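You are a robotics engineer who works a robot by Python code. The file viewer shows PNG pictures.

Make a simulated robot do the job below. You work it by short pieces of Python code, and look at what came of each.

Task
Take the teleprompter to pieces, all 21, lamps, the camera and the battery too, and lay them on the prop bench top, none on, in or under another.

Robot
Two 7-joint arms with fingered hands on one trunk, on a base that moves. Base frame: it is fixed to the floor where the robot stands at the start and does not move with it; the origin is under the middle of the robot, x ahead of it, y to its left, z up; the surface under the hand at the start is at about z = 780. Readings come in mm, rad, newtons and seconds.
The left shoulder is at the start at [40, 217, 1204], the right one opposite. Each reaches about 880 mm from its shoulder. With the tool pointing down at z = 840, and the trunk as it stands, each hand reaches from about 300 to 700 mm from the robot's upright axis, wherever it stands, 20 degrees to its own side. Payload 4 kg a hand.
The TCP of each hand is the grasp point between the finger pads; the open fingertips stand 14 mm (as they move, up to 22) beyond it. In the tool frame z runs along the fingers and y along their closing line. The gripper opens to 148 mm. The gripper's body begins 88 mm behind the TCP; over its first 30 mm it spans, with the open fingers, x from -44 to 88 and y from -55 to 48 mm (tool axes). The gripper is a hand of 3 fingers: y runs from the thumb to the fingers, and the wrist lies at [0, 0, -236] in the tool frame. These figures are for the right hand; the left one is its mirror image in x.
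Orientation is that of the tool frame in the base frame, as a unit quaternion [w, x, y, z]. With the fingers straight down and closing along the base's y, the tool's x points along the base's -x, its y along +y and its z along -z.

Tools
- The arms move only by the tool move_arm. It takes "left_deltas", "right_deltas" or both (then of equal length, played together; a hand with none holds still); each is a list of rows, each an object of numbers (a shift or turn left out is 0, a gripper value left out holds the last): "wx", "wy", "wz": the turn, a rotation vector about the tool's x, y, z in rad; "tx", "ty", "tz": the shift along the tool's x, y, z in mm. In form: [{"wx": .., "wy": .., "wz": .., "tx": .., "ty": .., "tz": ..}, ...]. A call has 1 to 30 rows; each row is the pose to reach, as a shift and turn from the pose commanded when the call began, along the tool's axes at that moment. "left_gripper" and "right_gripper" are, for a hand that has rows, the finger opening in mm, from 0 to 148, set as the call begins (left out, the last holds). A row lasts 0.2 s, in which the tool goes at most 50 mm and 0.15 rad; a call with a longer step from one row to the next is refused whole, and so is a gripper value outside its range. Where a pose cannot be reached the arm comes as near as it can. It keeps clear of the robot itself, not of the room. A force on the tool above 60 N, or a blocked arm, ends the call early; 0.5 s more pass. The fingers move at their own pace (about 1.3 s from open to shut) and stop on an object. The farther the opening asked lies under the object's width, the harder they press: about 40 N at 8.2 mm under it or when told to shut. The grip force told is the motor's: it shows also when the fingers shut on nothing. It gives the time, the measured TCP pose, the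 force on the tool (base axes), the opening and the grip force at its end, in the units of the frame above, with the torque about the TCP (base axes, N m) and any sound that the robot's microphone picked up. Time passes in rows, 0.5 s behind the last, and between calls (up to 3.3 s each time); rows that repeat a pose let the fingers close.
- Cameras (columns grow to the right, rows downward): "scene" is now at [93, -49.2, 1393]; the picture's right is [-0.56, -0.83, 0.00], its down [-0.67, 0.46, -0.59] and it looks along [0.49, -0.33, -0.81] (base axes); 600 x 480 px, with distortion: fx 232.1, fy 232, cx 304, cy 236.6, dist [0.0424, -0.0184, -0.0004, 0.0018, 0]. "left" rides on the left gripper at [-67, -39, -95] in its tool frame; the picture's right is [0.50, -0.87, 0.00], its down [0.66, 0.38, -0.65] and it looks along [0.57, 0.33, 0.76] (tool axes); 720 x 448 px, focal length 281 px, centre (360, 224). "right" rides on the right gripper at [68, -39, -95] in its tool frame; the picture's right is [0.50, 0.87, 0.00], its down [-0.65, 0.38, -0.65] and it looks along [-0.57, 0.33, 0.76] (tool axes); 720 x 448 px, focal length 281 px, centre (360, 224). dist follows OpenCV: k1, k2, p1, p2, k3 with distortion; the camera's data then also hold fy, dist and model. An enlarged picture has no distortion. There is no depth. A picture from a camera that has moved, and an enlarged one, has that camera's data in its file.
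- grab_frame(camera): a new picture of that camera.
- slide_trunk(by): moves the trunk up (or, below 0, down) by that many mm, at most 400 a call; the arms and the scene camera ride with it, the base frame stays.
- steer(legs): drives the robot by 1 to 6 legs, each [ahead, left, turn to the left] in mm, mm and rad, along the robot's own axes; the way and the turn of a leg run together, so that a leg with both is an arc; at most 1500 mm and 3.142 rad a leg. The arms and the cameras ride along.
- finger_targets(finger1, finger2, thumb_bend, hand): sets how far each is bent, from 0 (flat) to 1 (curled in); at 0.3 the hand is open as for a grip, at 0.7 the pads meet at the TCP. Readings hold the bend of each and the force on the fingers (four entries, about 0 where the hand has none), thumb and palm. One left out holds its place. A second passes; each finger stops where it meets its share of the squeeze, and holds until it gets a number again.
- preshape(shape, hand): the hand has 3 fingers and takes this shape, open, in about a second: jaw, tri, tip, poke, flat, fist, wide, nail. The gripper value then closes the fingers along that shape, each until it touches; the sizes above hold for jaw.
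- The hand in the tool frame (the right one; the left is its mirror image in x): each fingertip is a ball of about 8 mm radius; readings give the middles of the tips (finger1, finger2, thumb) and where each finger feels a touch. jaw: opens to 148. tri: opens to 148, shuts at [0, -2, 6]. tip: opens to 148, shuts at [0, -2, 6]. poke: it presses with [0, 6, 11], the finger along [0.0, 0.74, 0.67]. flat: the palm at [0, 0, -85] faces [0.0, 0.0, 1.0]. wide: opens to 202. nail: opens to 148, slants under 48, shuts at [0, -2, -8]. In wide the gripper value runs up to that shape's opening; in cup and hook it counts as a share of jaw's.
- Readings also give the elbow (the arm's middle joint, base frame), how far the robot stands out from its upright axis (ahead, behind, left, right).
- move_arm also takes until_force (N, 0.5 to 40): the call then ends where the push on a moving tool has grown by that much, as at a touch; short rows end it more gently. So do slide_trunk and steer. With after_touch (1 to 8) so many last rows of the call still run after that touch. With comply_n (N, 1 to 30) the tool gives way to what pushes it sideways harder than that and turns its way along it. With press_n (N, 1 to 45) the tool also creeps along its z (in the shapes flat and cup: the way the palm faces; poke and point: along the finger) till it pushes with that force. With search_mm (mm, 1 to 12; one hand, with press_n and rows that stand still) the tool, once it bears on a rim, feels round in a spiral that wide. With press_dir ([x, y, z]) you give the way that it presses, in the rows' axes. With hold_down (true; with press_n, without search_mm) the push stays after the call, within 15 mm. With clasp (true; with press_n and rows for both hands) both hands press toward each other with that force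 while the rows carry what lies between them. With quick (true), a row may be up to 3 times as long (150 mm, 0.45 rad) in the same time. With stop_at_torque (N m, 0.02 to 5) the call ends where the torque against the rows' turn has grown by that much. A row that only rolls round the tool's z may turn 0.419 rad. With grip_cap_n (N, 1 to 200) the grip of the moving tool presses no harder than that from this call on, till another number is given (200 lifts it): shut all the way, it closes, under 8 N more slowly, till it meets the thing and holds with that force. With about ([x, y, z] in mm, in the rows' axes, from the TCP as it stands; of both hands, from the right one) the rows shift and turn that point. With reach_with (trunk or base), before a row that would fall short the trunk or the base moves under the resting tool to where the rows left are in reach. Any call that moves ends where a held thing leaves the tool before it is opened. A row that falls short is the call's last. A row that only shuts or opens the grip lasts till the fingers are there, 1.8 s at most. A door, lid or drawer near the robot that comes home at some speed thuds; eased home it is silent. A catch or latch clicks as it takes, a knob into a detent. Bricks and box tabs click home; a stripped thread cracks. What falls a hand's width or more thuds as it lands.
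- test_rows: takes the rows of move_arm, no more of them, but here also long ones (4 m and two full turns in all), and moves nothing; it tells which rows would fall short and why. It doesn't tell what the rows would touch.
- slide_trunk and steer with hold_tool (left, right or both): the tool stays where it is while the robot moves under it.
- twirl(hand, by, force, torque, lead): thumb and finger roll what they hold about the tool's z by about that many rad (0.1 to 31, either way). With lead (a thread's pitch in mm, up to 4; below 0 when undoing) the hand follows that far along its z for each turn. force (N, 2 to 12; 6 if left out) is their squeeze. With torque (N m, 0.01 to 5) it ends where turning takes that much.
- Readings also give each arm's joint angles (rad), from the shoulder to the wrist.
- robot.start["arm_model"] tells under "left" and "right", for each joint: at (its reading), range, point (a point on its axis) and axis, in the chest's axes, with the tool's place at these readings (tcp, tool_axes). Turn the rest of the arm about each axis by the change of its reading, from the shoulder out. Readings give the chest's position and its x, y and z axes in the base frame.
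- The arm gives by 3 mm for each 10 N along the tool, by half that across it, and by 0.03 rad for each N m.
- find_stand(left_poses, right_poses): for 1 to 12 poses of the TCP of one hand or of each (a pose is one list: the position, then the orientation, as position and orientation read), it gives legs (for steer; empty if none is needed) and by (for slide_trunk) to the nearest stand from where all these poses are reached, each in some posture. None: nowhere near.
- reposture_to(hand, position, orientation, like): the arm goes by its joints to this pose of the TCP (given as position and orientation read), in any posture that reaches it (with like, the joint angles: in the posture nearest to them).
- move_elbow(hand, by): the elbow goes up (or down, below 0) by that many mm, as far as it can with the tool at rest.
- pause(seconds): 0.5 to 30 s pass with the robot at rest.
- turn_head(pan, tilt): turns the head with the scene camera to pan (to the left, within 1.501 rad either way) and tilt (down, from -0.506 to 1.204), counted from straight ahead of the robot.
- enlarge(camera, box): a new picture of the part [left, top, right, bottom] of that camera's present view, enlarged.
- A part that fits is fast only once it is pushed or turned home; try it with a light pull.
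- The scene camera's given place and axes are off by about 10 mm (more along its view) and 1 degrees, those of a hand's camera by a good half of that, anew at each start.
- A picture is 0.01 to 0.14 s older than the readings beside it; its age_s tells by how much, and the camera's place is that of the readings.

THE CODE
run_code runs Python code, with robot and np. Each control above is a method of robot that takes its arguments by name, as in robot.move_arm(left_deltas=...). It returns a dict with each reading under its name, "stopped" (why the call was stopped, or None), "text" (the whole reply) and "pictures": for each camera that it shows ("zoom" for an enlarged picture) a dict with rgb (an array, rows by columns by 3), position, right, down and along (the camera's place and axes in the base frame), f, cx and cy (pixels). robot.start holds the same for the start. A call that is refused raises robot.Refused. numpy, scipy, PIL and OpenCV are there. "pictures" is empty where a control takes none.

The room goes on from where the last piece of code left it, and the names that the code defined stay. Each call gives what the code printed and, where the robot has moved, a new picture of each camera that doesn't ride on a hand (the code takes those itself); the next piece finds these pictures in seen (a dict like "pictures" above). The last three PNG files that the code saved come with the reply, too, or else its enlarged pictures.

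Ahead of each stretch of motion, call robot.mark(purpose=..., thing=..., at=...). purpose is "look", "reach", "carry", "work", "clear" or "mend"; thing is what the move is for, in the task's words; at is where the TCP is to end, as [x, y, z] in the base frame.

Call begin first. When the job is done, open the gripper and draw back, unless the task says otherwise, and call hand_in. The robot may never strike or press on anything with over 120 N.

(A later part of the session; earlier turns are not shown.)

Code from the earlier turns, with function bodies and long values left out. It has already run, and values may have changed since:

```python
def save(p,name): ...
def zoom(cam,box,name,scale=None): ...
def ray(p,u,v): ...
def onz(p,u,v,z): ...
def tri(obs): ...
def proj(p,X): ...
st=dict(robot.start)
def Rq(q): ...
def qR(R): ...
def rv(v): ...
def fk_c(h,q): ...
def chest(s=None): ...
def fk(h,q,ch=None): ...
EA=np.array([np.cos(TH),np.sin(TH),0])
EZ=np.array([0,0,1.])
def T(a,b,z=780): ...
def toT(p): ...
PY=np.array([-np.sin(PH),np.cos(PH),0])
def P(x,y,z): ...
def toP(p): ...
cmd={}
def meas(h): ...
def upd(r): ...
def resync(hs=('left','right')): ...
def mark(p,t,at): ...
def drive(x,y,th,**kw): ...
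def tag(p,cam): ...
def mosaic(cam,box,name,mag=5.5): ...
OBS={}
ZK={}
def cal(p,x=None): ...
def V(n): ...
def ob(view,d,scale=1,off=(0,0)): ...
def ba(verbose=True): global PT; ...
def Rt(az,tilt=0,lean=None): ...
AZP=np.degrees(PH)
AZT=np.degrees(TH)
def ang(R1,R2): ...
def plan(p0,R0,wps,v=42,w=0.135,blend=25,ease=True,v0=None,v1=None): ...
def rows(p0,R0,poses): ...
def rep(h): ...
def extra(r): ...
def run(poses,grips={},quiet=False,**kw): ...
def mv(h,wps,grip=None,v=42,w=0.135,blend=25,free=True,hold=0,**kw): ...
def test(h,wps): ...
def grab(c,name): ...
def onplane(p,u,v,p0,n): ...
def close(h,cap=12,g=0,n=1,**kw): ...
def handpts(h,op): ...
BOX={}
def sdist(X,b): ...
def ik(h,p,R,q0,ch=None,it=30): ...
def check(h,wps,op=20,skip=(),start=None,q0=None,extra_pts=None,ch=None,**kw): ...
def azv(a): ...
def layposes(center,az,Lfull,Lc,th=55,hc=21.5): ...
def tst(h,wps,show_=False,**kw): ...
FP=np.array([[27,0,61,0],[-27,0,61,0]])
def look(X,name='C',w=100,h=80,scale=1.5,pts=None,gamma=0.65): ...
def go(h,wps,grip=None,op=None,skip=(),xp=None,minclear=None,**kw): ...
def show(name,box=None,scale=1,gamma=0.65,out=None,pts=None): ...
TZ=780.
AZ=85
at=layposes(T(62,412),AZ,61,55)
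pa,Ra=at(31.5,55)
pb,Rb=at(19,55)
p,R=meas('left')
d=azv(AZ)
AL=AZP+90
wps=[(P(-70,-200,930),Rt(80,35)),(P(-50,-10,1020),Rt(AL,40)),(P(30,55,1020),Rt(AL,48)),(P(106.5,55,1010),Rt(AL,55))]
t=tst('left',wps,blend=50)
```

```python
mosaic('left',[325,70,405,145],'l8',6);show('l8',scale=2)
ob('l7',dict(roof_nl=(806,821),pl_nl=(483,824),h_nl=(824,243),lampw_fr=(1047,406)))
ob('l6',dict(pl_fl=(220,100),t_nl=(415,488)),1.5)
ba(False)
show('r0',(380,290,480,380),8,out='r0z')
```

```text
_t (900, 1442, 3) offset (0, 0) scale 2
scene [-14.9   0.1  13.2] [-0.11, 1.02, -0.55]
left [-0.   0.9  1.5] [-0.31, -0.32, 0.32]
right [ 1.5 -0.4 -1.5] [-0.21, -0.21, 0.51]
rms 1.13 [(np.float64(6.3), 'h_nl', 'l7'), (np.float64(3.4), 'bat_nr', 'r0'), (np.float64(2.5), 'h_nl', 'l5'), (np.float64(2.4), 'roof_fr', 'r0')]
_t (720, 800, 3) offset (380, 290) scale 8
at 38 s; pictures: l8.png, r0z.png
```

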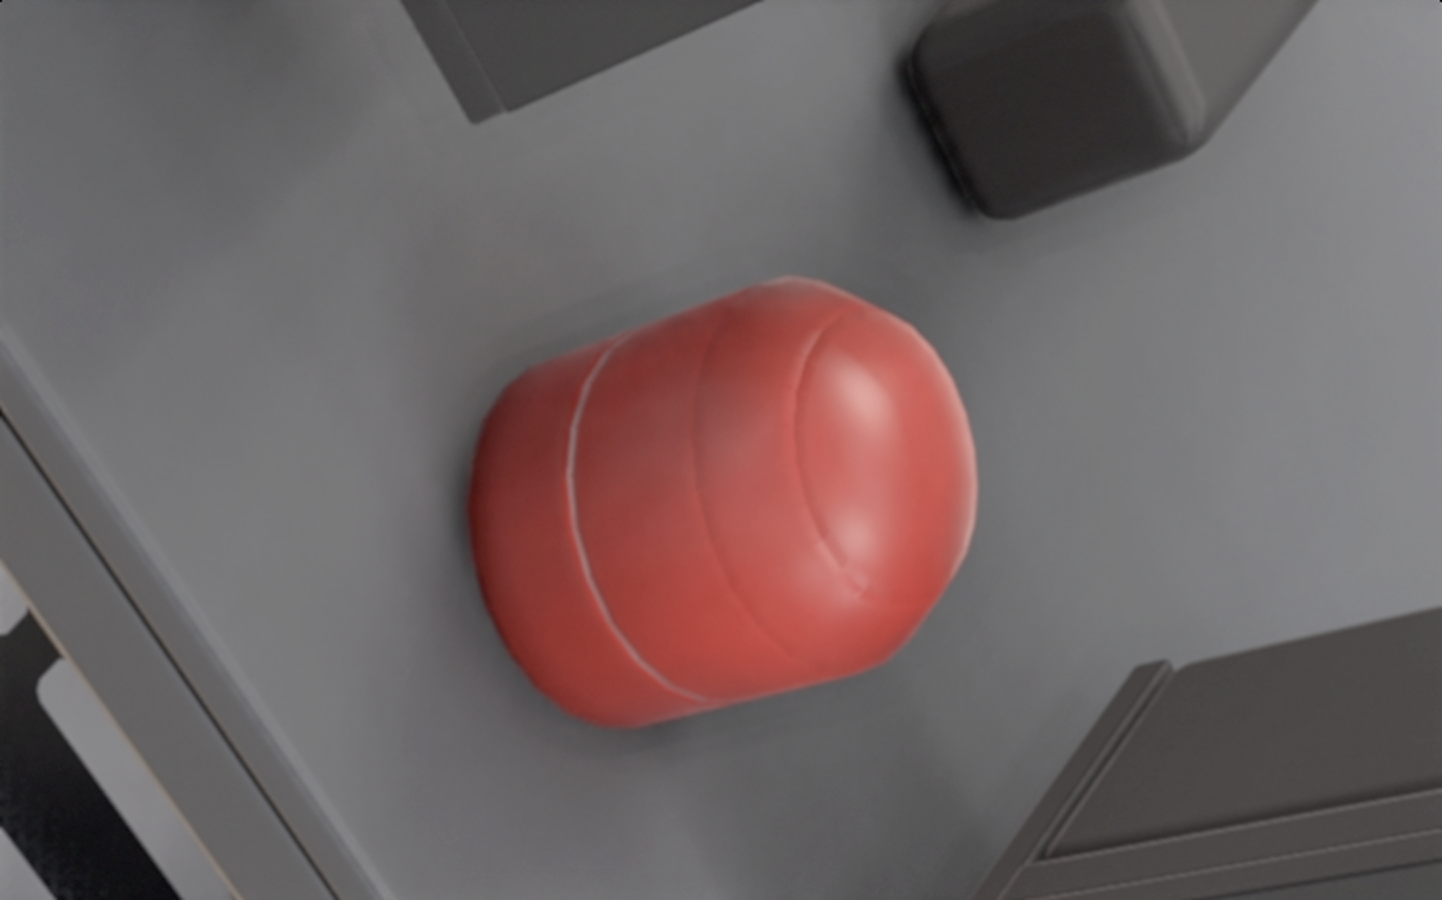

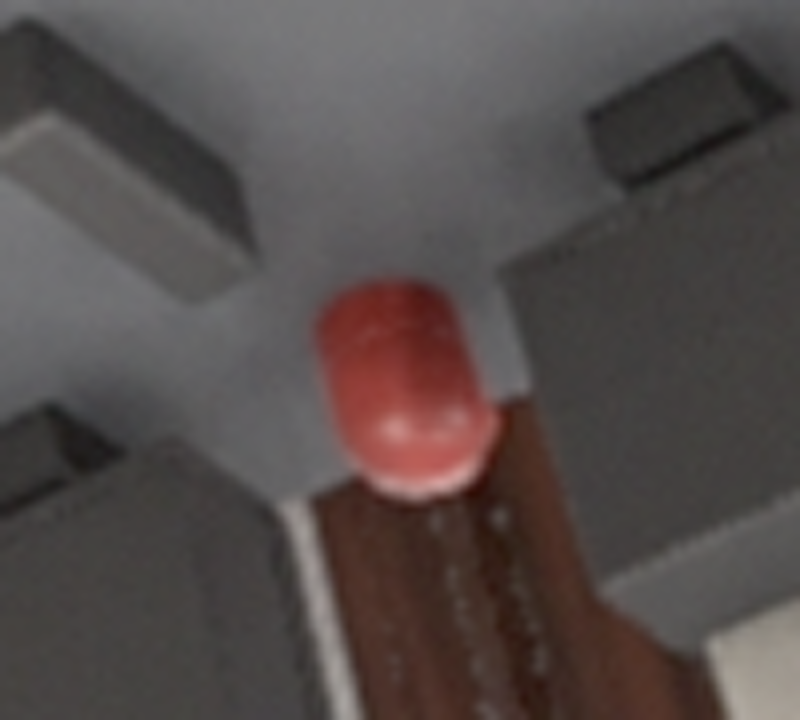

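```python
del OBS['h_nl']['l7'];ba(False)
def circ(c,r,n=24): return [np.array(c)+r*azv(a) for a in np.linspace(0,360,n,endpoint=False)]
c=P(106.8,-35,0);pts=circ(c+EZ*940,11)+circ(c+EZ*960,11)+[c+EZ*968]
show('l8',scale=1.3,pts=pts);show('l2',(40,0,300,260),3,out='l2z',pts=pts)
```

```text
scene [-14.7   1.3  12.1] [-0.13, 0.89, -0.42]
left [-0.3  2.1  0.6] [-0.39, -0.51, 0.13]
right [ 2.2 -1.7 -1.5] [-0.34, -0.15, 0.59]
rms 0.84 [(np.float64(3.4), 'bat_nr', 'r0'), (np.float64(2.4), 'roof_fr', 'r0'), (np.float64(2.2), 'wh_n', 'B'), (np.float64(2.0), 'bat_nr', 'A')]
_t (585, 937, 3) offset (0, 0) scale 1.3
_t (780, 780, 3) offset (40, 0) scale 3
at 38 s; pictures: l8.png, l2z.png
```

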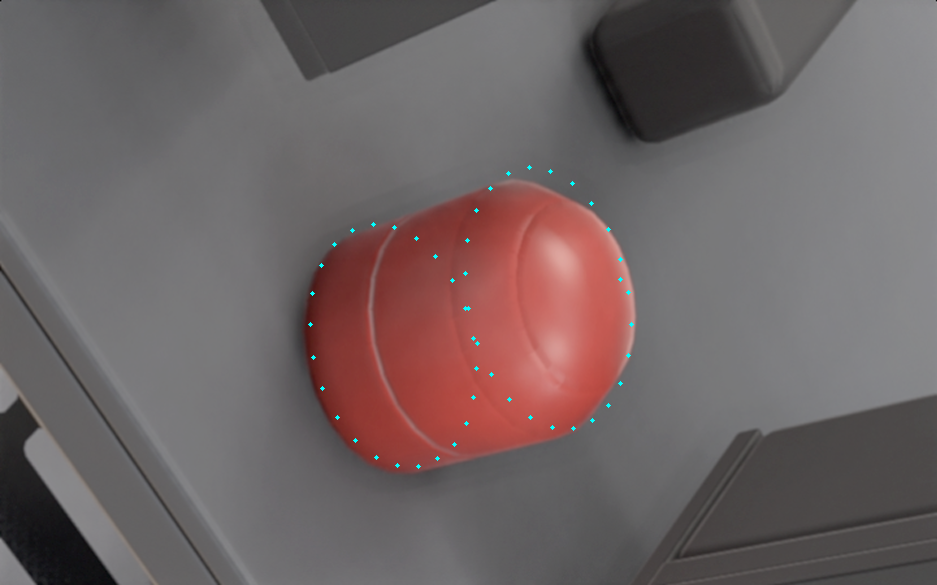

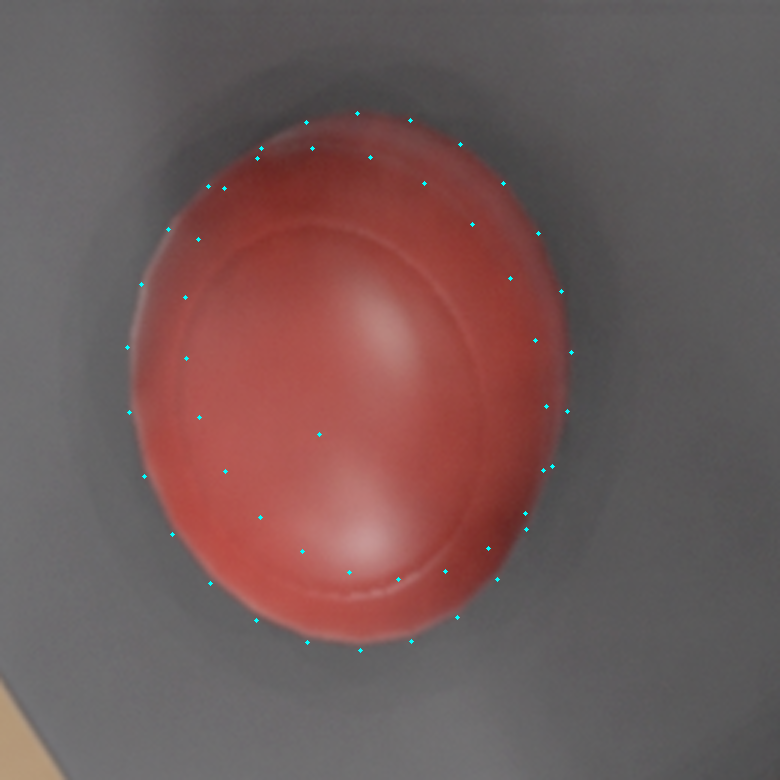

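```python
BOX['lampw']=('P',[17,-56,956],[80,-26,1009]);BOX['lampy']=('P',[133.5,-56,956],[197,-26,1009]);BOX['handle']=('P',[100,-131,939],[114,-79,959])
for tl in (0,8,14):
    Rg=Rt(AL,tl);g=P(106.8,-35,953.5)-Rg[:,2]*6
    wps=[(P(106.8,5,1005),Rt(AL,30)),(g+EZ*26+PY*3,Rg),(g,Rg,15)]
    print(tl);check('left',wps,op=30,skip=('tally',),blend=20)
```

```text
0
10 rows; ik err 0.3 q [1.6, 0.59, -1.65, 1.6, -2.12, 1.82, -1.14] elbowT [ -19.9  -67.8 1212. ]
  lampy -4 row 9 [-24.0, 14.0, -2.0]
  lampw -4 row 9 [24.0, 14.0, -2.0]
  hood 5 row 9 [0.0, -23.0, 6.0]
  handle 6 row 9 [0.0, -32.0, -9.0]
8
9 rows; ik err 0.2 q [1.55, 0.67, -1.57, 1.6, -2.04, 1.74, -1.17] elbowT [ -37.2  -87.6 1196.9]
  lampy -4 row 8 [-24.0, 14.0, -2.0]
  lampw -4 row 8 [24.0, 14.0, -2.0]
  hood 3 row 8 [20.0, 12.0, 6.0]
  handle 9 row 8 [0.0, -27.0, -2.0]
14
9 rows; ik err 0.2 q [1.5, 0.71, -1.51, 1.6, -1.97, 1.68, -1.21] elbowT [ -50.2 -100.1 1185. ]
  lampy -3 row 8 [-24.0, 14.0, -2.0]
  lampw -3 row 8 [24.0, 14.0, -2.0]
  hood 2 row 8 [20.0, 12.0, 6.0]
  handle 11 row 8 [0.0, -27.0, -2.0]
at 38 s; pictures: none, as the robot has not moved
```

```python
l_0=cal(dict(robot.grab_frame(camera='left')['pictures']['left'],cam='left'))
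p,R=meas('left')
for nm,uv,x in [('mid',(629,202),-11),('dist',(598,118),-10)]:
    X=onplane(l_0,*uv,p+R[:,0]*x,R[:,0]);print(nm,R.T@(X-p))
print(toP(onz(V('A'),271,360,1008.5)),toP(PT['lampw_fr']),toP(PT['lampy_fr']))
print('lamp front in l7',[toP(onplane(V('l7'),u,v,P(0,-27,0),PY)) for u,v in [(777,531),(998,474),(628,283),(867,175)]])
print('socket',[toP(onz(V('l7'),u,v,940)) for u,v in [(450,60),(527,190),(768,590),(806,659)]])
```

```text
mid [-11.  -65.1 -49.9]
dist [-10.  -76.5 -19.6]
[  18.3  -56.1 1008.5] [  78.7  -55.1 1006.5] [ 195.8  -55.7 1006.5]
lamp front in l7 [array([ 79.2, -27. , 958. ]), array([  83.3,  -27. , 1008.9]), array([134.2, -27. , 956. ]), array([ 134.2,  -27. , 1007. ])]
socket [array([175.6, -32.8, 940. ]), array([153.8, -32.7, 940. ]), array([ 59.8, -33.4, 940. ]), array([ 38.7, -32.5, 940. ])]
at 38 s; pictures: none, as the robot has not moved
```

```python
def handpts(h,op):
    ops=op if np.ndim(op) else [op]*3;out=[]
    for u,o in zip(([0,-1],[.866,.5],[-.866,.5]),ops):
        r=o/2+8;xs=[8,25,50,82];k=np.interp(r,xs,[50,57,64,65]);kz=np.interp(r,xs,[-42,-44,-48,-50]);d=np.interp(r,xs,[24,38,56,76.5]);dz=np.interp(r,xs,[-14,-16.5,-19,-19.6])
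        u=np.array(u);J=[np.r_[u*38,-92],np.r_[u*k,kz],np.r_[u*d,dz],np.r_[u*r,6]]
        for i,rad in enumerate([12,11,10]):
            for s in np.linspace(0,1,4): out.append(np.r_[J[i]*(1-s)+J[i+1]*s,rad if not(i==2 and s==1) else 9])
    for z in (-98,-115,-135):
        for a in np.arange(0,6.28,0.52): out.append([36*np.cos(a),39*np.sin(a),z,10])
    sx=-1 if h=='left' else 1
    out+=[[sx*72,-41,-103,19],[sx*52,-30,-112,10]]
    for z,rad in [(-160,42),(-190,46),(-236,62)]: out.append([0,0,z,rad])
    return np.array(out,float)
RH=Rt(AL,90)
for zt,op in [(1003,86),(1006,86),(1008,86),(1008,74)]:
    g=P(48.5,-36.5,zt);H=handpts('left',op);X=g+H[:,:3]@RH.T
    c=P(106.8,-35,956.5);print(zt,op,(np.linalg.norm(X-c,axis=1)-H[:,3]-11).min().round(1),(sdist(X,BOX['hood'])-H[:,3]).min().round(1))
g=P(48.5,-36.5,1007)
wps=[(g+PY*62,RH),(g,RH)]
check('left',wps,op=86,skip=('tally',));print(tst('left',wps))
g2=P(165,-36.5,1007);print(tst('left',[(g2+PY*62,RH),(g2,RH),(g2+EZ*25,RH)]))
```

```text
1003 86 2.7 21.9
1006 86 5.2 24.9
1008 86 7.0 26.8
1008 74 10.8 27.9
8 rows; ik err 0.3 q [0.77, 0.95, -0.96, 1.49, -0.76, 1.36, -2.08] elbowT [-180.8 -145.3 1049.9]
  lampw 4 row 6 [-44.0, 26.0, 6.0]
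  hood 26 row 7 [-53.0, 31.0, -38.0]
  lampy 26 row 7 [-49.0, 28.0, -19.0]
every row is in reach
every row is in reach
at 38 s; pictures: scene
```

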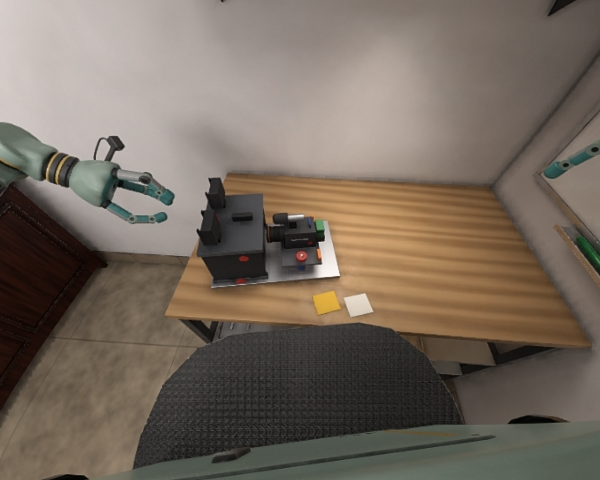

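```python
g=P(48.5,-36.5,1004)
mark('reach','near lamp',g)
r=go('left',[(g+PY*40,RH)],grip=87,blend=30)
grab('left','l6');show('l6',scale=1.5,pts=[P(x,y,z) for x in (17.5,79.5) for y in (-27,-56) for z in (956,1008.5)])
print(st['left_fingertips'])
```

```text
7 rows; ik err 0.1 q [0.77, 0.99, -0.94, 1.39, -0.79, 1.52, -2.17] elbowT [-189.  -151.5 1056.2]
  tally 13 row 6 [-45.0, 26.0, 6.0]
  lampw 18 row 6 [45.0, 26.0, 6.0]
  hood 29 row 6 [-46.0, 27.0, -2.0]
  > left joints allow a turn about the tool's z of: [0.873, -5.934]
l P [  49.7    2.9 1003.2] T [126.7  89. ] err [ 1.  -0.9 -0.8] 0.003 F [0.2, 0.0, 0.1] M [0.0, 0.02, 0.02] open 86.2 gf 0.1 [0.0, 0.0, 0.0, 0.0, 0.1, 0.1] t 39.7
  q [0.757, 0.99, -0.93, 1.398, -0.791, 1.52, -2.169] elbowT [-191.8 -149.3 1055.7]
_t (672, 1080, 3) offset (0, 0) scale 1.5
[[-43.9, 26.3, 6.6], [44.3, 26.0, 5.5], [-0.1, -51.3, 6.2]]
at 40 s; pictures: scene, l6.png
```

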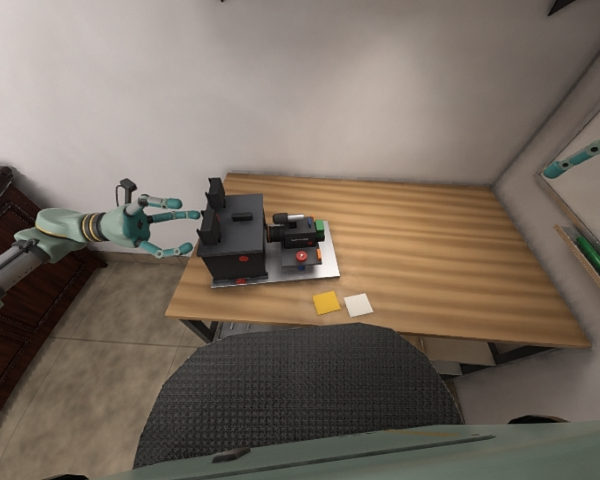

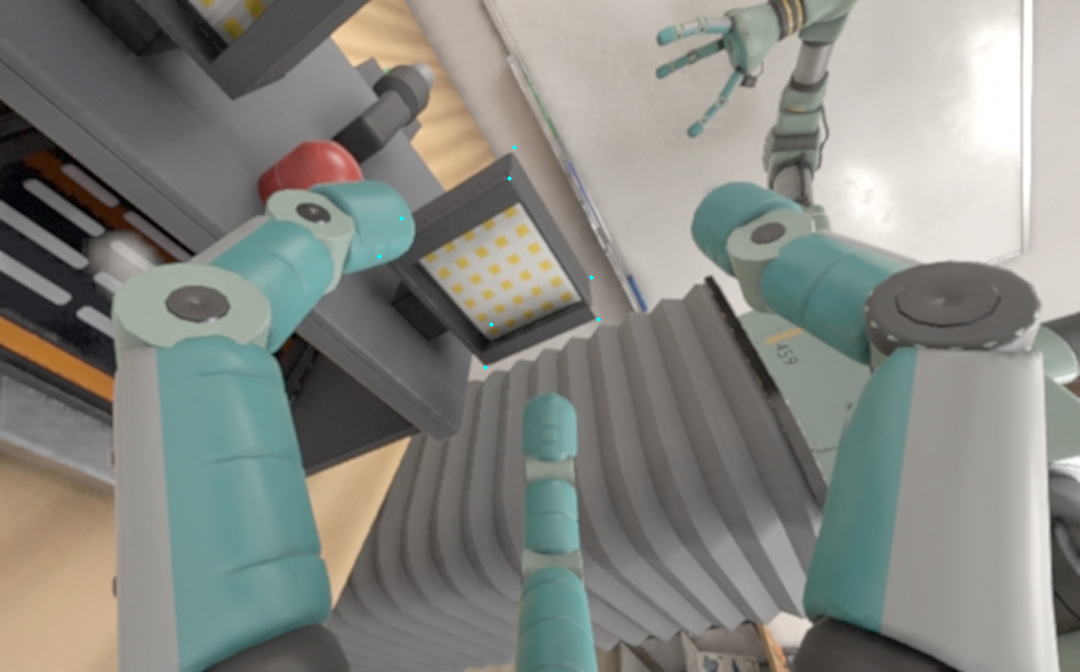

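```python
g=P(48.8,-36.5,1003.5)
r=mv('left',[(g,RH)],v=18,until_force=6)
r=close('left',12)
print(st['left_touch'])
look(g);grab('left','l6');show('l6',scale=1.3)
```

```text
> left joints allow a turn about the tool's z of: [1.047, -5.934]
l P [  48.4  -37.6 1003.3] T [132.2 129.1] err [-0.7 -0.9 -0.2] 0.003 F [-0.3, -0.1, -0.7] M [0.01, -0.03, 0.0] open 86.2 gf 0.0 [0.0, 0.0, 0.0, 0.1, 0.1, 0.1] t 42.0
  > left joints allow a turn about the tool's z of: [1.047, -5.934]
l P [  47.9  -37.7 1004.3] T [131.7 129.3] err [-1.2 -0.9  0.8] 0.003 F [-0.8, -1.6, 3.1] M [-0.01, 0.0, 0.04] open 36.2 gf 12.1 [9.0, 9.3, 0.0, 0.0, 10.9, 0.0] t 45.3
  tips [[-39.5, 22.6, 5.3], [33.7, 19.3, 5.0], [-0.7, -8.6, 4.5]] [0.5, 0.54, 0.69]
[[-32.6, 22.0, 4.9], [29.0, 19.7, 4.9], [-0.3, -3.3, 5.0]]
_t (780, 981, 3) offset (0, 0) scale 1.5
_t (582, 936, 3) offset (0, 0) scale 1.3
at 45 s; pictures: scene, C.png, l6.png
```

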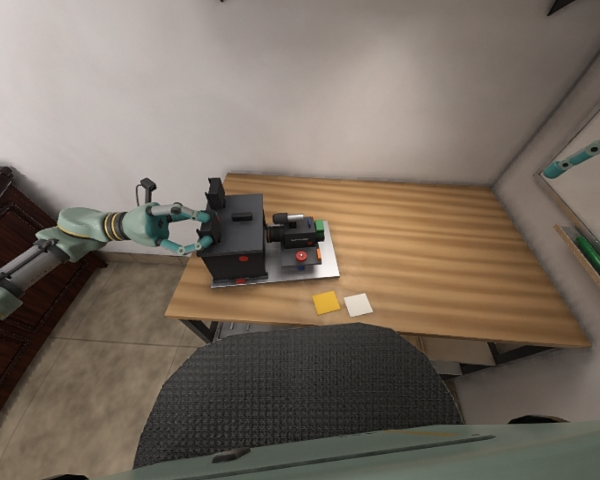

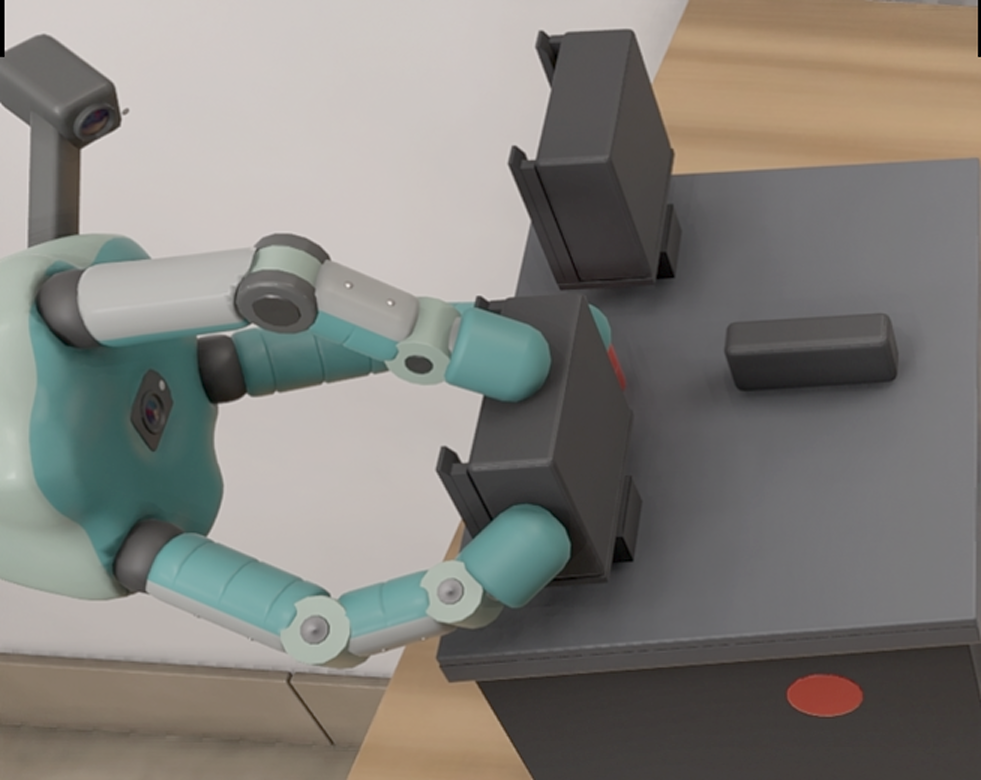

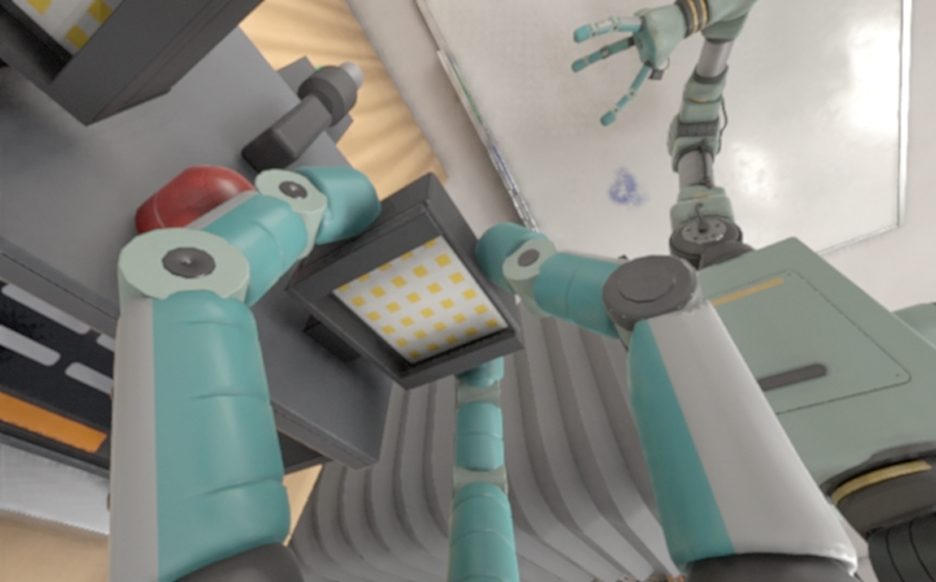

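```python
mark('carry','near lamp',T(150,520,800))
p,R=cmd['left']
r=mv('left',[(p+EZ*30,RH)],v=10,free=False,until_force=12)
print(st['left_fingertips'],st['left_touch'])
look(g);grab('left','l6');show('l6',scale=1.3)
```

```text
> left joints allow a turn about the tool's z of: [1.222, -5.76]
  > heard: pop
l P [  49.3  -37.5 1033. ] T [133.1 128.9] err [ 0.2 -1.1 -0.5] 0.003 F [-0.2, 0.7, -0.4] M [0.0, 0.01, 0.03] open 34.3 gf 12.3 [11.5, 12.1, 0.1, 0.0, 3.0, 0.1] t 47.4
[[-37.8, 21.4, 5.1], [34.1, 17.6, 6.3], [-0.8, -2.3, 3.1]] [[-33.9, 20.7, 4.7], [28.8, 17.2, 6.1], [-0.4, 3.8, 3.1]]
_t (780, 981, 3) offset (0, 0) scale 1.5
_t (582, 936, 3) offset (0, 0) scale 1.3
at 47 s; pictures: scene, C.png, l6.png
```

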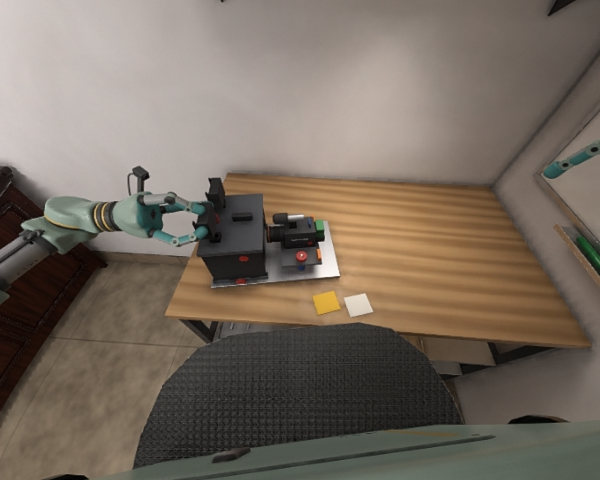

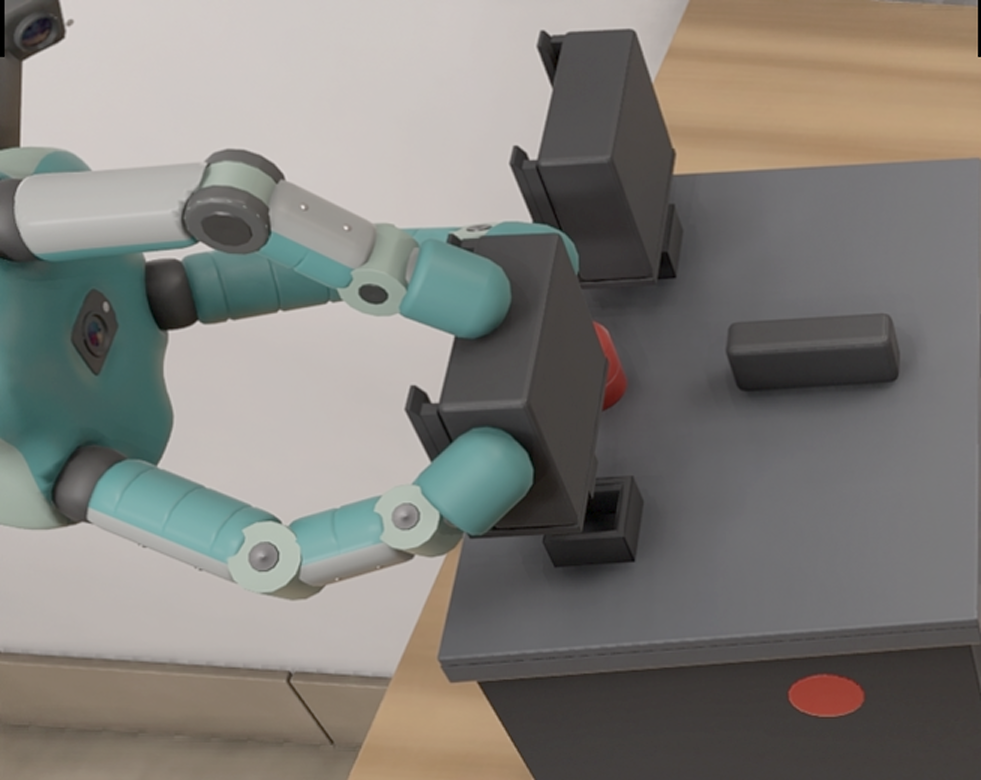

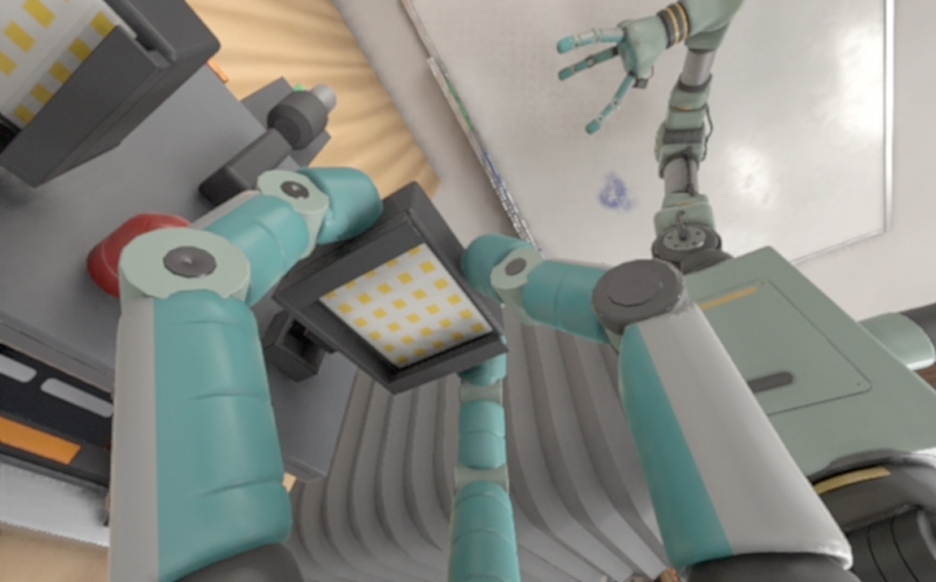

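```python
LP=np.array([[x,y,z,0] for x in (-33,29) for y in (4,56) for z in (-10,18.4)]+[[0,72,8,6]],float)
Rp=Rt(AZT);tp=T(24,322,798.4)
wps=[(P(10,-50,1060),Rt(AL-10,72)),(P(-75,-150,985),Rt(35,30)),(tp+EZ*90,Rt(AZT+12,5)),(tp+EZ*14,Rp)]
del BOX['lampw']
mark('carry','near lamp',tp)
r=go('left',wps,op=[0,70,70],xp=LP,blend=45)
print(st['left_fingertips'],st['left_touch'])
look(tp);grab('left','l6');show('l6',scale=1.3)
```

```text
21 rows; ik err 0.1 q [1.44, 0.2, -1.97, 2.04, -2.33, 1.5, -1.83] elbowT [  41.8   59.4 1142. ]
  table 14 row 20 [-33.0, 4.0, 18.0]
  plate 16 row 20 [0.0, 72.0, 8.0]
  tally 16 row 0 [-33.0, 56.0, -10.0]
  hood 17 row 0 [0.0, 72.0, 8.0]
  > left joints allow a turn about the tool's z of: [1.745, -5.411]
l P [ -89.9 -208.3  811.1] T [ 24.7 320.8] err [ 1.2  0.8 -1.3] 0.005 F [-0.8, 0.5, -2.4] M [0.04, 0.02, 0.01] open 34.9 gf 11.7 [9.8, 9.6, 0.1, 0.0, 5.5, 0.0] t 53.1
  q [1.429, 0.209, -1.972, 2.053, -2.346, 1.501, -1.822] elbowT [  42.9   54.8 1145. ]
[[-38.8, 20.1, 5.6], [32.3, 16.1, 5.2], [-0.8, -2.8, 1.1]] [[-34.4, 19.7, 6.5], [27.5, 15.8, 5.3], [0.5, 2.8, 3.0]]
_t (776, 974, 3) offset (0, 0) scale 1.5
_t (582, 936, 3) offset (0, 0) scale 1.3
at 53 s; pictures: scene, C.png, l6.png
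```

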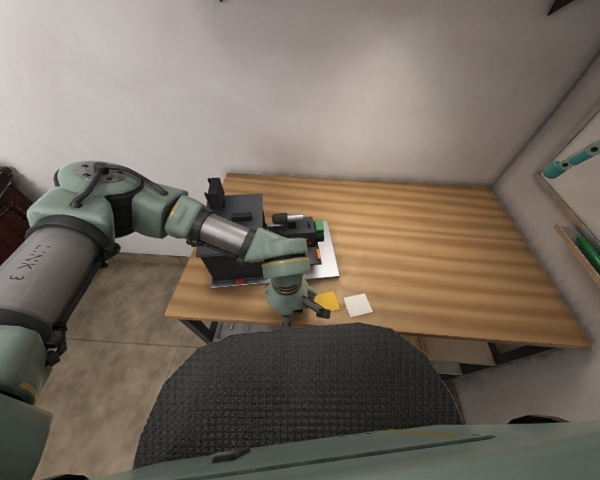

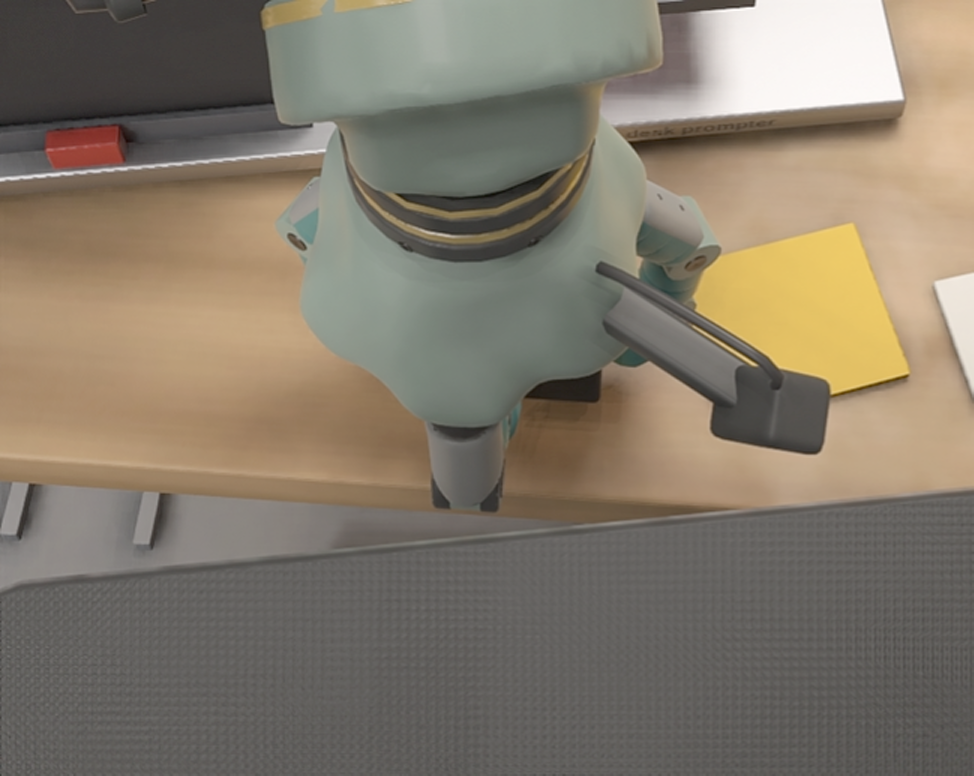

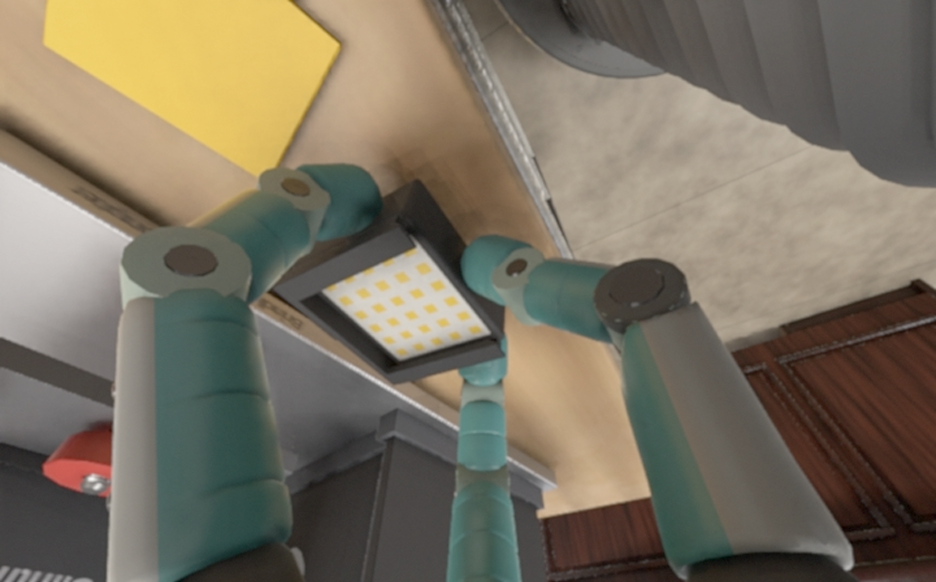

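```python
r=mv('left',[(T(26,317,794),Rp)],v=5,blend=10,until_force=3)
p,R=meas('left');print('touch z',p[2])
mark('clear','near lamp',p+EZ*70)
r=run({'left':[cmd['left']]},{'left':88})
print(st['left_fingertips'])
grab('left','l6');show('l6',scale=1.3)
```

```text
STOPPED stopped in row 5 (left hand): the force on the tool changed by as much as was asked; the commanded pose now lies on the row's line, as far along as the tool got
  > left joints allow a turn about the tool's z of: [1.745, -5.236]
  > stopped in row 5 (left hand): the force on the tool changed by as much as was asked; the commanded pose now lies on the row's line, as far along as the tool got
l P [ -89.7 -206.5  798.7] T [ 24.7 319. ] err [-2.1 -1.2  4.7] 0.003 F [-0.5, -0.4, 1.6] M [-0.05, -0.01, -0.06] open 34.1 gf 11.8 [11.7, 11.1, 0.1, 0.0, 4.3, 0.1] t 55.0
touch z 798.7
  > left joints allow a turn about the tool's z of: [1.745, -5.236]
l P [ -89.6 -206.4  798.4] T [ 24.7 318.8] err [ 0.1  0.1 -0.3] 0.003 F [-0.7, -0.3, -0.4] M [-0.02, 0.0, 0.03] open 88.8 gf 0.1 [0.0, 0.1, 0.0, 0.0, 0.0, 0.1] t 57.2
[[-46.7, 26.2, 5.8], [44.8, 26.1, 6.1], [-0.5, -52.8, 5.2]]
_t (582, 936, 3) offset (0, 0) scale 1.3
at 57 s; pictures: scene, l6.png
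```

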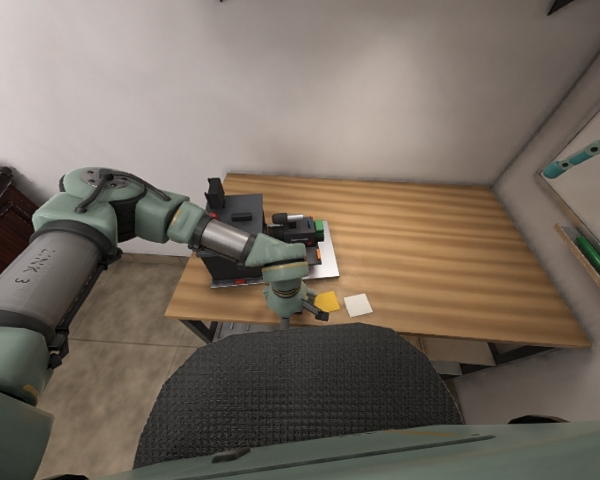

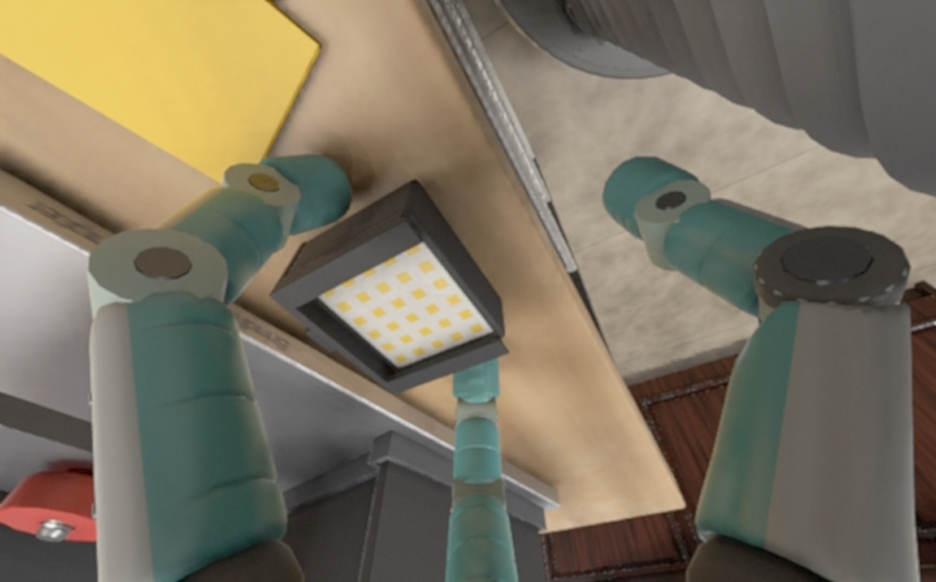

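```python
BOX['lamp1']=('T',[26,288,780],[98,354,810]);BOX['sock']=('P',[37,-56,939],[61,-32,953])
p,R=meas('left');g=P(166,-36.5,1009)
wps=[(p+EZ*55,Rp,30),(P(-80,-170,960),Rt(20,15)),(P(-10,-10,1030),Rt(AL-5,60)),(P(120,25,1015),Rt(AL,85)),(g+PY*40,RH)]
mark('reach','far lamp',g)
r=go('left',wps,op=88,blend=45)
grab('left','l6');show('l6',scale=1.5,pts=[P(x,y,z) for x in (135,197) for y in (-27,-56) for z in (956,1007.5)])
```

```text
24 rows; ik err 0.3 q [1.13, 0.62, -1.17, 0.57, -1.0, 2.02, -2.48] elbowT [ -51.7  -69.3 1081.3]
  lamp1 1 row 0 [-45.0, 26.0, 6.0]
  table 7 row 0 [-45.0, 26.0, 6.0]
  tally 15 row 23 [45.0, 26.0, 6.0]
  lampy 18 row 23 [45.0, 26.0, 6.0]
  hood 24 row 11 [-45.0, 26.0, 6.0]
  > left joints allow a turn about the tool's z of: [0.524, -5.76]
l P [ 166.1    1.5 1008.7] T [241.6  70.8] err [-0.4 -2.  -0.3] 0.006 F [-0.2, -0.1, 0.4] M [-0.01, -0.01, 0.06] open 88.1 gf 0.0 [0.0, 0.1, 0.1, 0.1, 0.0, 0.0] t 63.2
  q [1.108, 0.646, -1.14, 0.649, -0.991, 1.972, -2.426] elbowT [ -57.1  -78.7 1075.2]
_t (672, 1080, 3) offset (0, 0) scale 1.5
at 63 s; pictures: scene, l6.png
```

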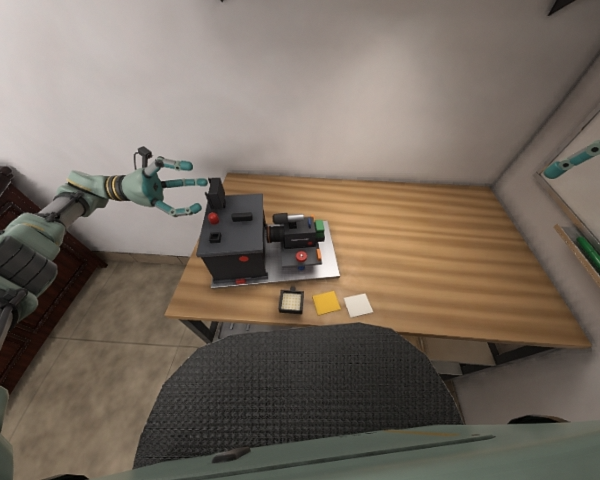

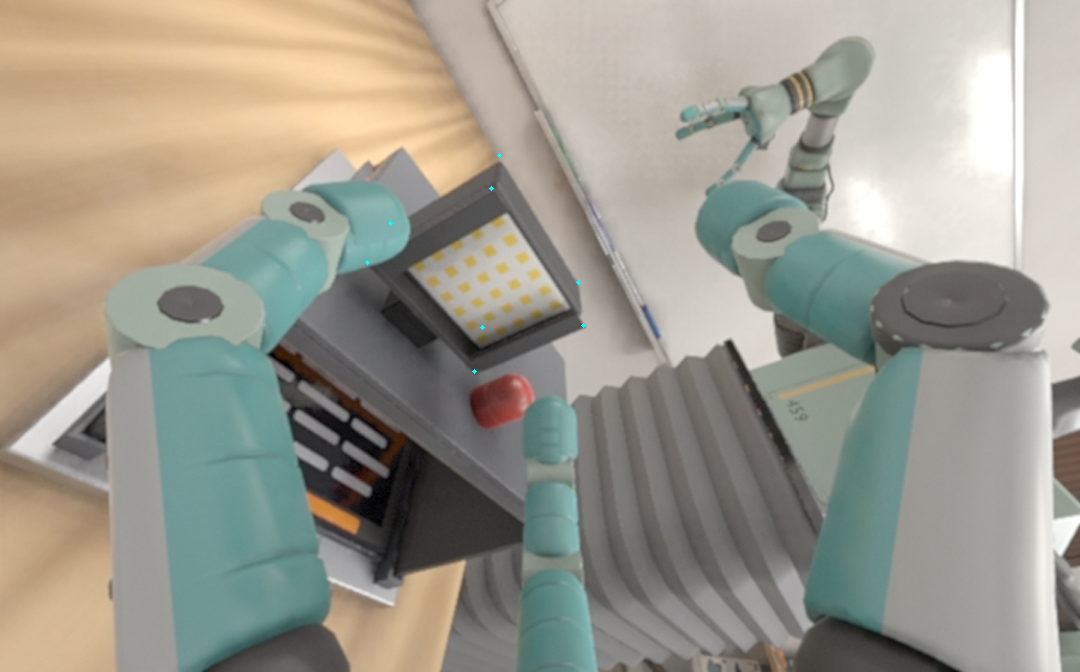

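```python
g=P(166,-37,1009)
r=mv('left',[(g,RH)],v=18,until_force=6)
r=close('left',15)
mark('carry','far lamp',T(22,225,799))
p,R=cmd['left']
r=mv('left',[(p+EZ*28,RH)],v=10,free=False,until_force=14)
print(st['left_fingertips'],st['left_touch'])
look(g);grab('left','l6');show('l6',scale=1.3)
```

```text
> left joints allow a turn about the tool's z of: [0.698, -5.76]
l P [ 166.8  -34.8 1005.2] T [248.4 106.3] err [ 1.4  1.9 -3.8] 0.006 F [0.3, -0.3, 0.8] M [-0.01, -0.01, -0.01] open 88.1 gf 0.1 [0.1, 0.0, 0.0, 0.0, 0.0, 0.0] t 65.4
  > left joints allow a turn about the tool's z of: [0.698, -5.76]
l P [ 166.7  -36.8 1007.2] T [248.7 108.3] err [ 0.8  0.  -1.8] 0.008 F [-0.4, -0.7, 1.5] M [0.03, 0.02, -0.01] open 33.9 gf 15.2 [11.5, 11.7, 0.0, 0.0, 12.0, 0.0] t 69.2
  tips [[-36.7, 19.7, 5.8], [36.5, 20.2, 6.1], [-0.1, -5.1, 4.9]] [0.52, 0.52, 0.71]
  > left joints allow a turn about the tool's z of: [0.873, -5.76]
  > heard: pop
l P [ 167.7  -36.  1035.4] T [249.5 107.4] err [ 1.9  0.5 -1.6] 0.006 F [-0.1, 0.7, 0.3] M [0.01, 0.03, 0.03] open 34.4 gf 14.8 [12.3, 12.2, 0.0, 0.2, 10.6, 0.0] t 70.9
[[-37.5, 21.2, 5.9], [36.5, 20.2, 6.1], [-0.4, -4.4, 3.6]] [[-31.6, 20.8, 7.1], [31.3, 20.1, 6.1], [0.0, 0.3, 4.7]]
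_t (776, 976, 3) offset (0, 0) scale 1.5
_t (582, 936, 3) offset (0, 0) scale 1.3
at 71 s; pictures: scene, C.png, l6.png
```

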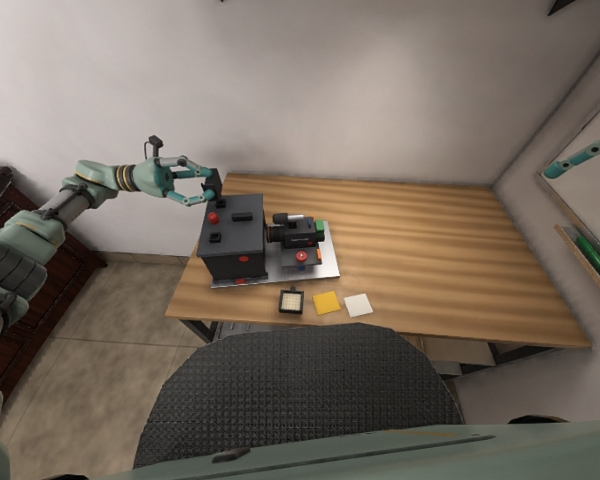

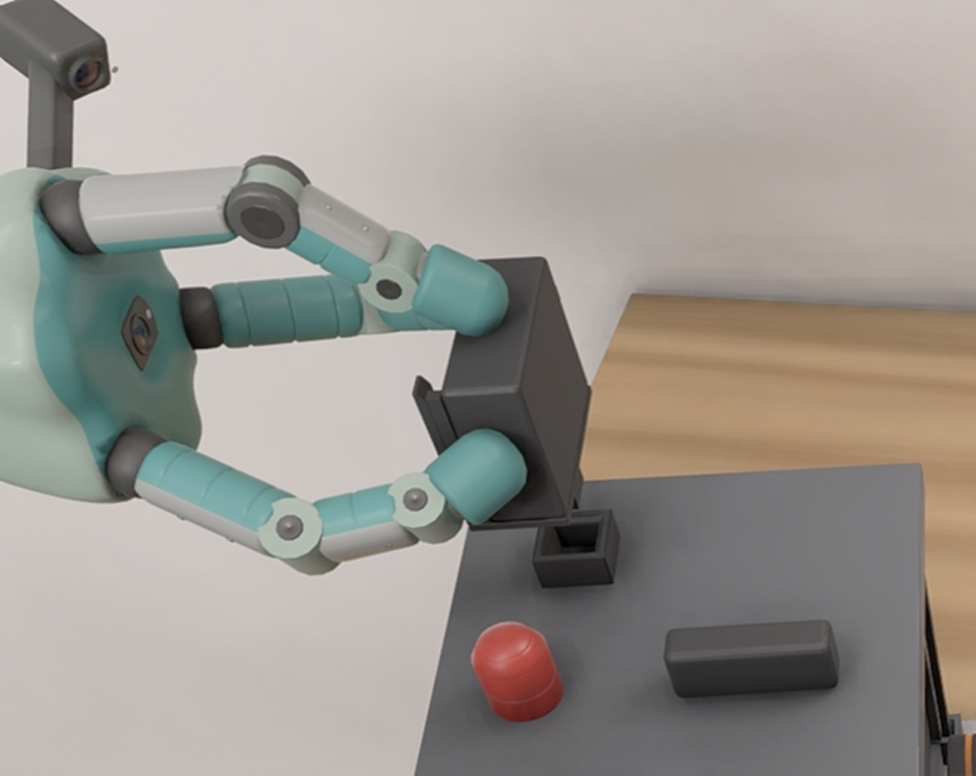

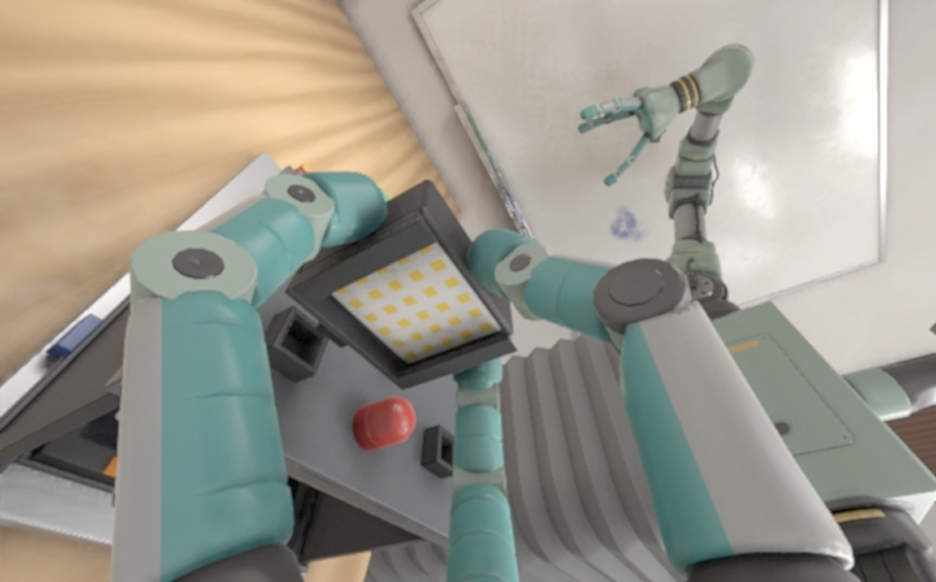

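```python
del BOX['lampy']
LP=np.array([[x,y,z,0] for x in (-31,31) for y in (0,52) for z in (-10,19.2)]+[[0,68,8,6]],float)
tp=T(21,222,799.2)
wps=[(P(150,-25,1058),RH),(P(20,-20,1050),Rt(AL-12,55)),(P(-80,-80,985),Rt(25,15)),(tp+EZ*90-EA*5,Rt(AZT+8,0)),(tp+EZ*10,Rp)]
mark('carry','far lamp',tp)
r=go('left',wps,op=[0,70,70],xp=LP,blend=45)
r=mv('left',[(tp-EZ*5,Rp)],v=5,blend=10,until_force=3)
p,R=meas('left');print('touch z',p[2],st['left_fingertips'])
if r['stopped'] and abs(p[2]-799)<4:
    mark('clear','far lamp',p+EZ*60)
    r=run({'left':[cmd['left']]},{'left':87})
grab('left','l6');show('l6',scale=1.3)
```

```text
23 rows; ik err 0.0 q [1.4, 0.5, -1.95, 2.16, -2.41, 1.53, -2.02] elbowT [  -7.6  -41.  1135. ]
  plate 5 row 22 [0.0, 68.0, 8.0]
  tally 9 row 2 [0.0, 68.0, 8.0]
  table 10 row 22 [-31.0, 0.0, 19.0]
  hood 12 row 22 [0.0, 68.0, 8.0]
  lamp1 16 row 22 [-42.0, 24.0, -10.0]
  sock 29 row 9 [-31.0, 52.0, 19.0]
  > left joints allow a turn about the tool's z of: [1.571, -5.585]
l P [ -79.1 -112.   809.1] T [ 19.1 224. ] err [-2.6 -1.  -0.1] 0.002 F [-0.2, 0.2, -0.5] M [0.04, 0.0, 0.04] open 34.0 gf 14.8 [13.2, 12.9, 0.0, 0.1, 8.2, 0.0] t 76.9
  q [1.391, 0.51, -1.955, 2.175, -2.433, 1.529, -2.0] elbowT [  -6.1  -43.  1134.8]
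STOPPED stopped in row 4 (left hand): the force on the tool changed by as much as was asked; the commanded pose now lies on the row's line, as far along as the tool got
  > left joints allow a turn about the tool's z of: [1.396, -5.585]
  > stopped in row 4 (left hand): the force on the tool changed by as much as was asked; the commanded pose now lies on the row's line, as far along as the tool got
l P [ -76.3 -108.5  799.3] T [ 21.2 220.1] err [1.  1.6 5.1] 0.003 F [-0.4, -0.2, 0.9] M [-0.03, -0.02, 0.02] open 34.8 gf 15.6 [14.6, 14.8, 0.1, 0.0, 8.1, 0.1] t 78.5
touch z 799.3 [[-36.2, 20.3, 5.1], [35.7, 19.7, 4.6], [0.4, -5.2, 4.7]]
  > left joints allow a turn about the tool's z of: [1.396, -5.585]
l P [ -76.5 -108.1  799.4] T [ 21.  219.8] err [-0.1  0.4  0.1] 0.003 F [-0.7, -0.2, 0.4] M [0.01, 0.02, 0.01] open 87.5 gf 0.1 [0.1, 0.1, 0.0, 0.0, 0.0, 0.0] t 80.6
_t (582, 936, 3) offset (0, 0) scale 1.3
at 81 s; pictures: scene, l6.png
```

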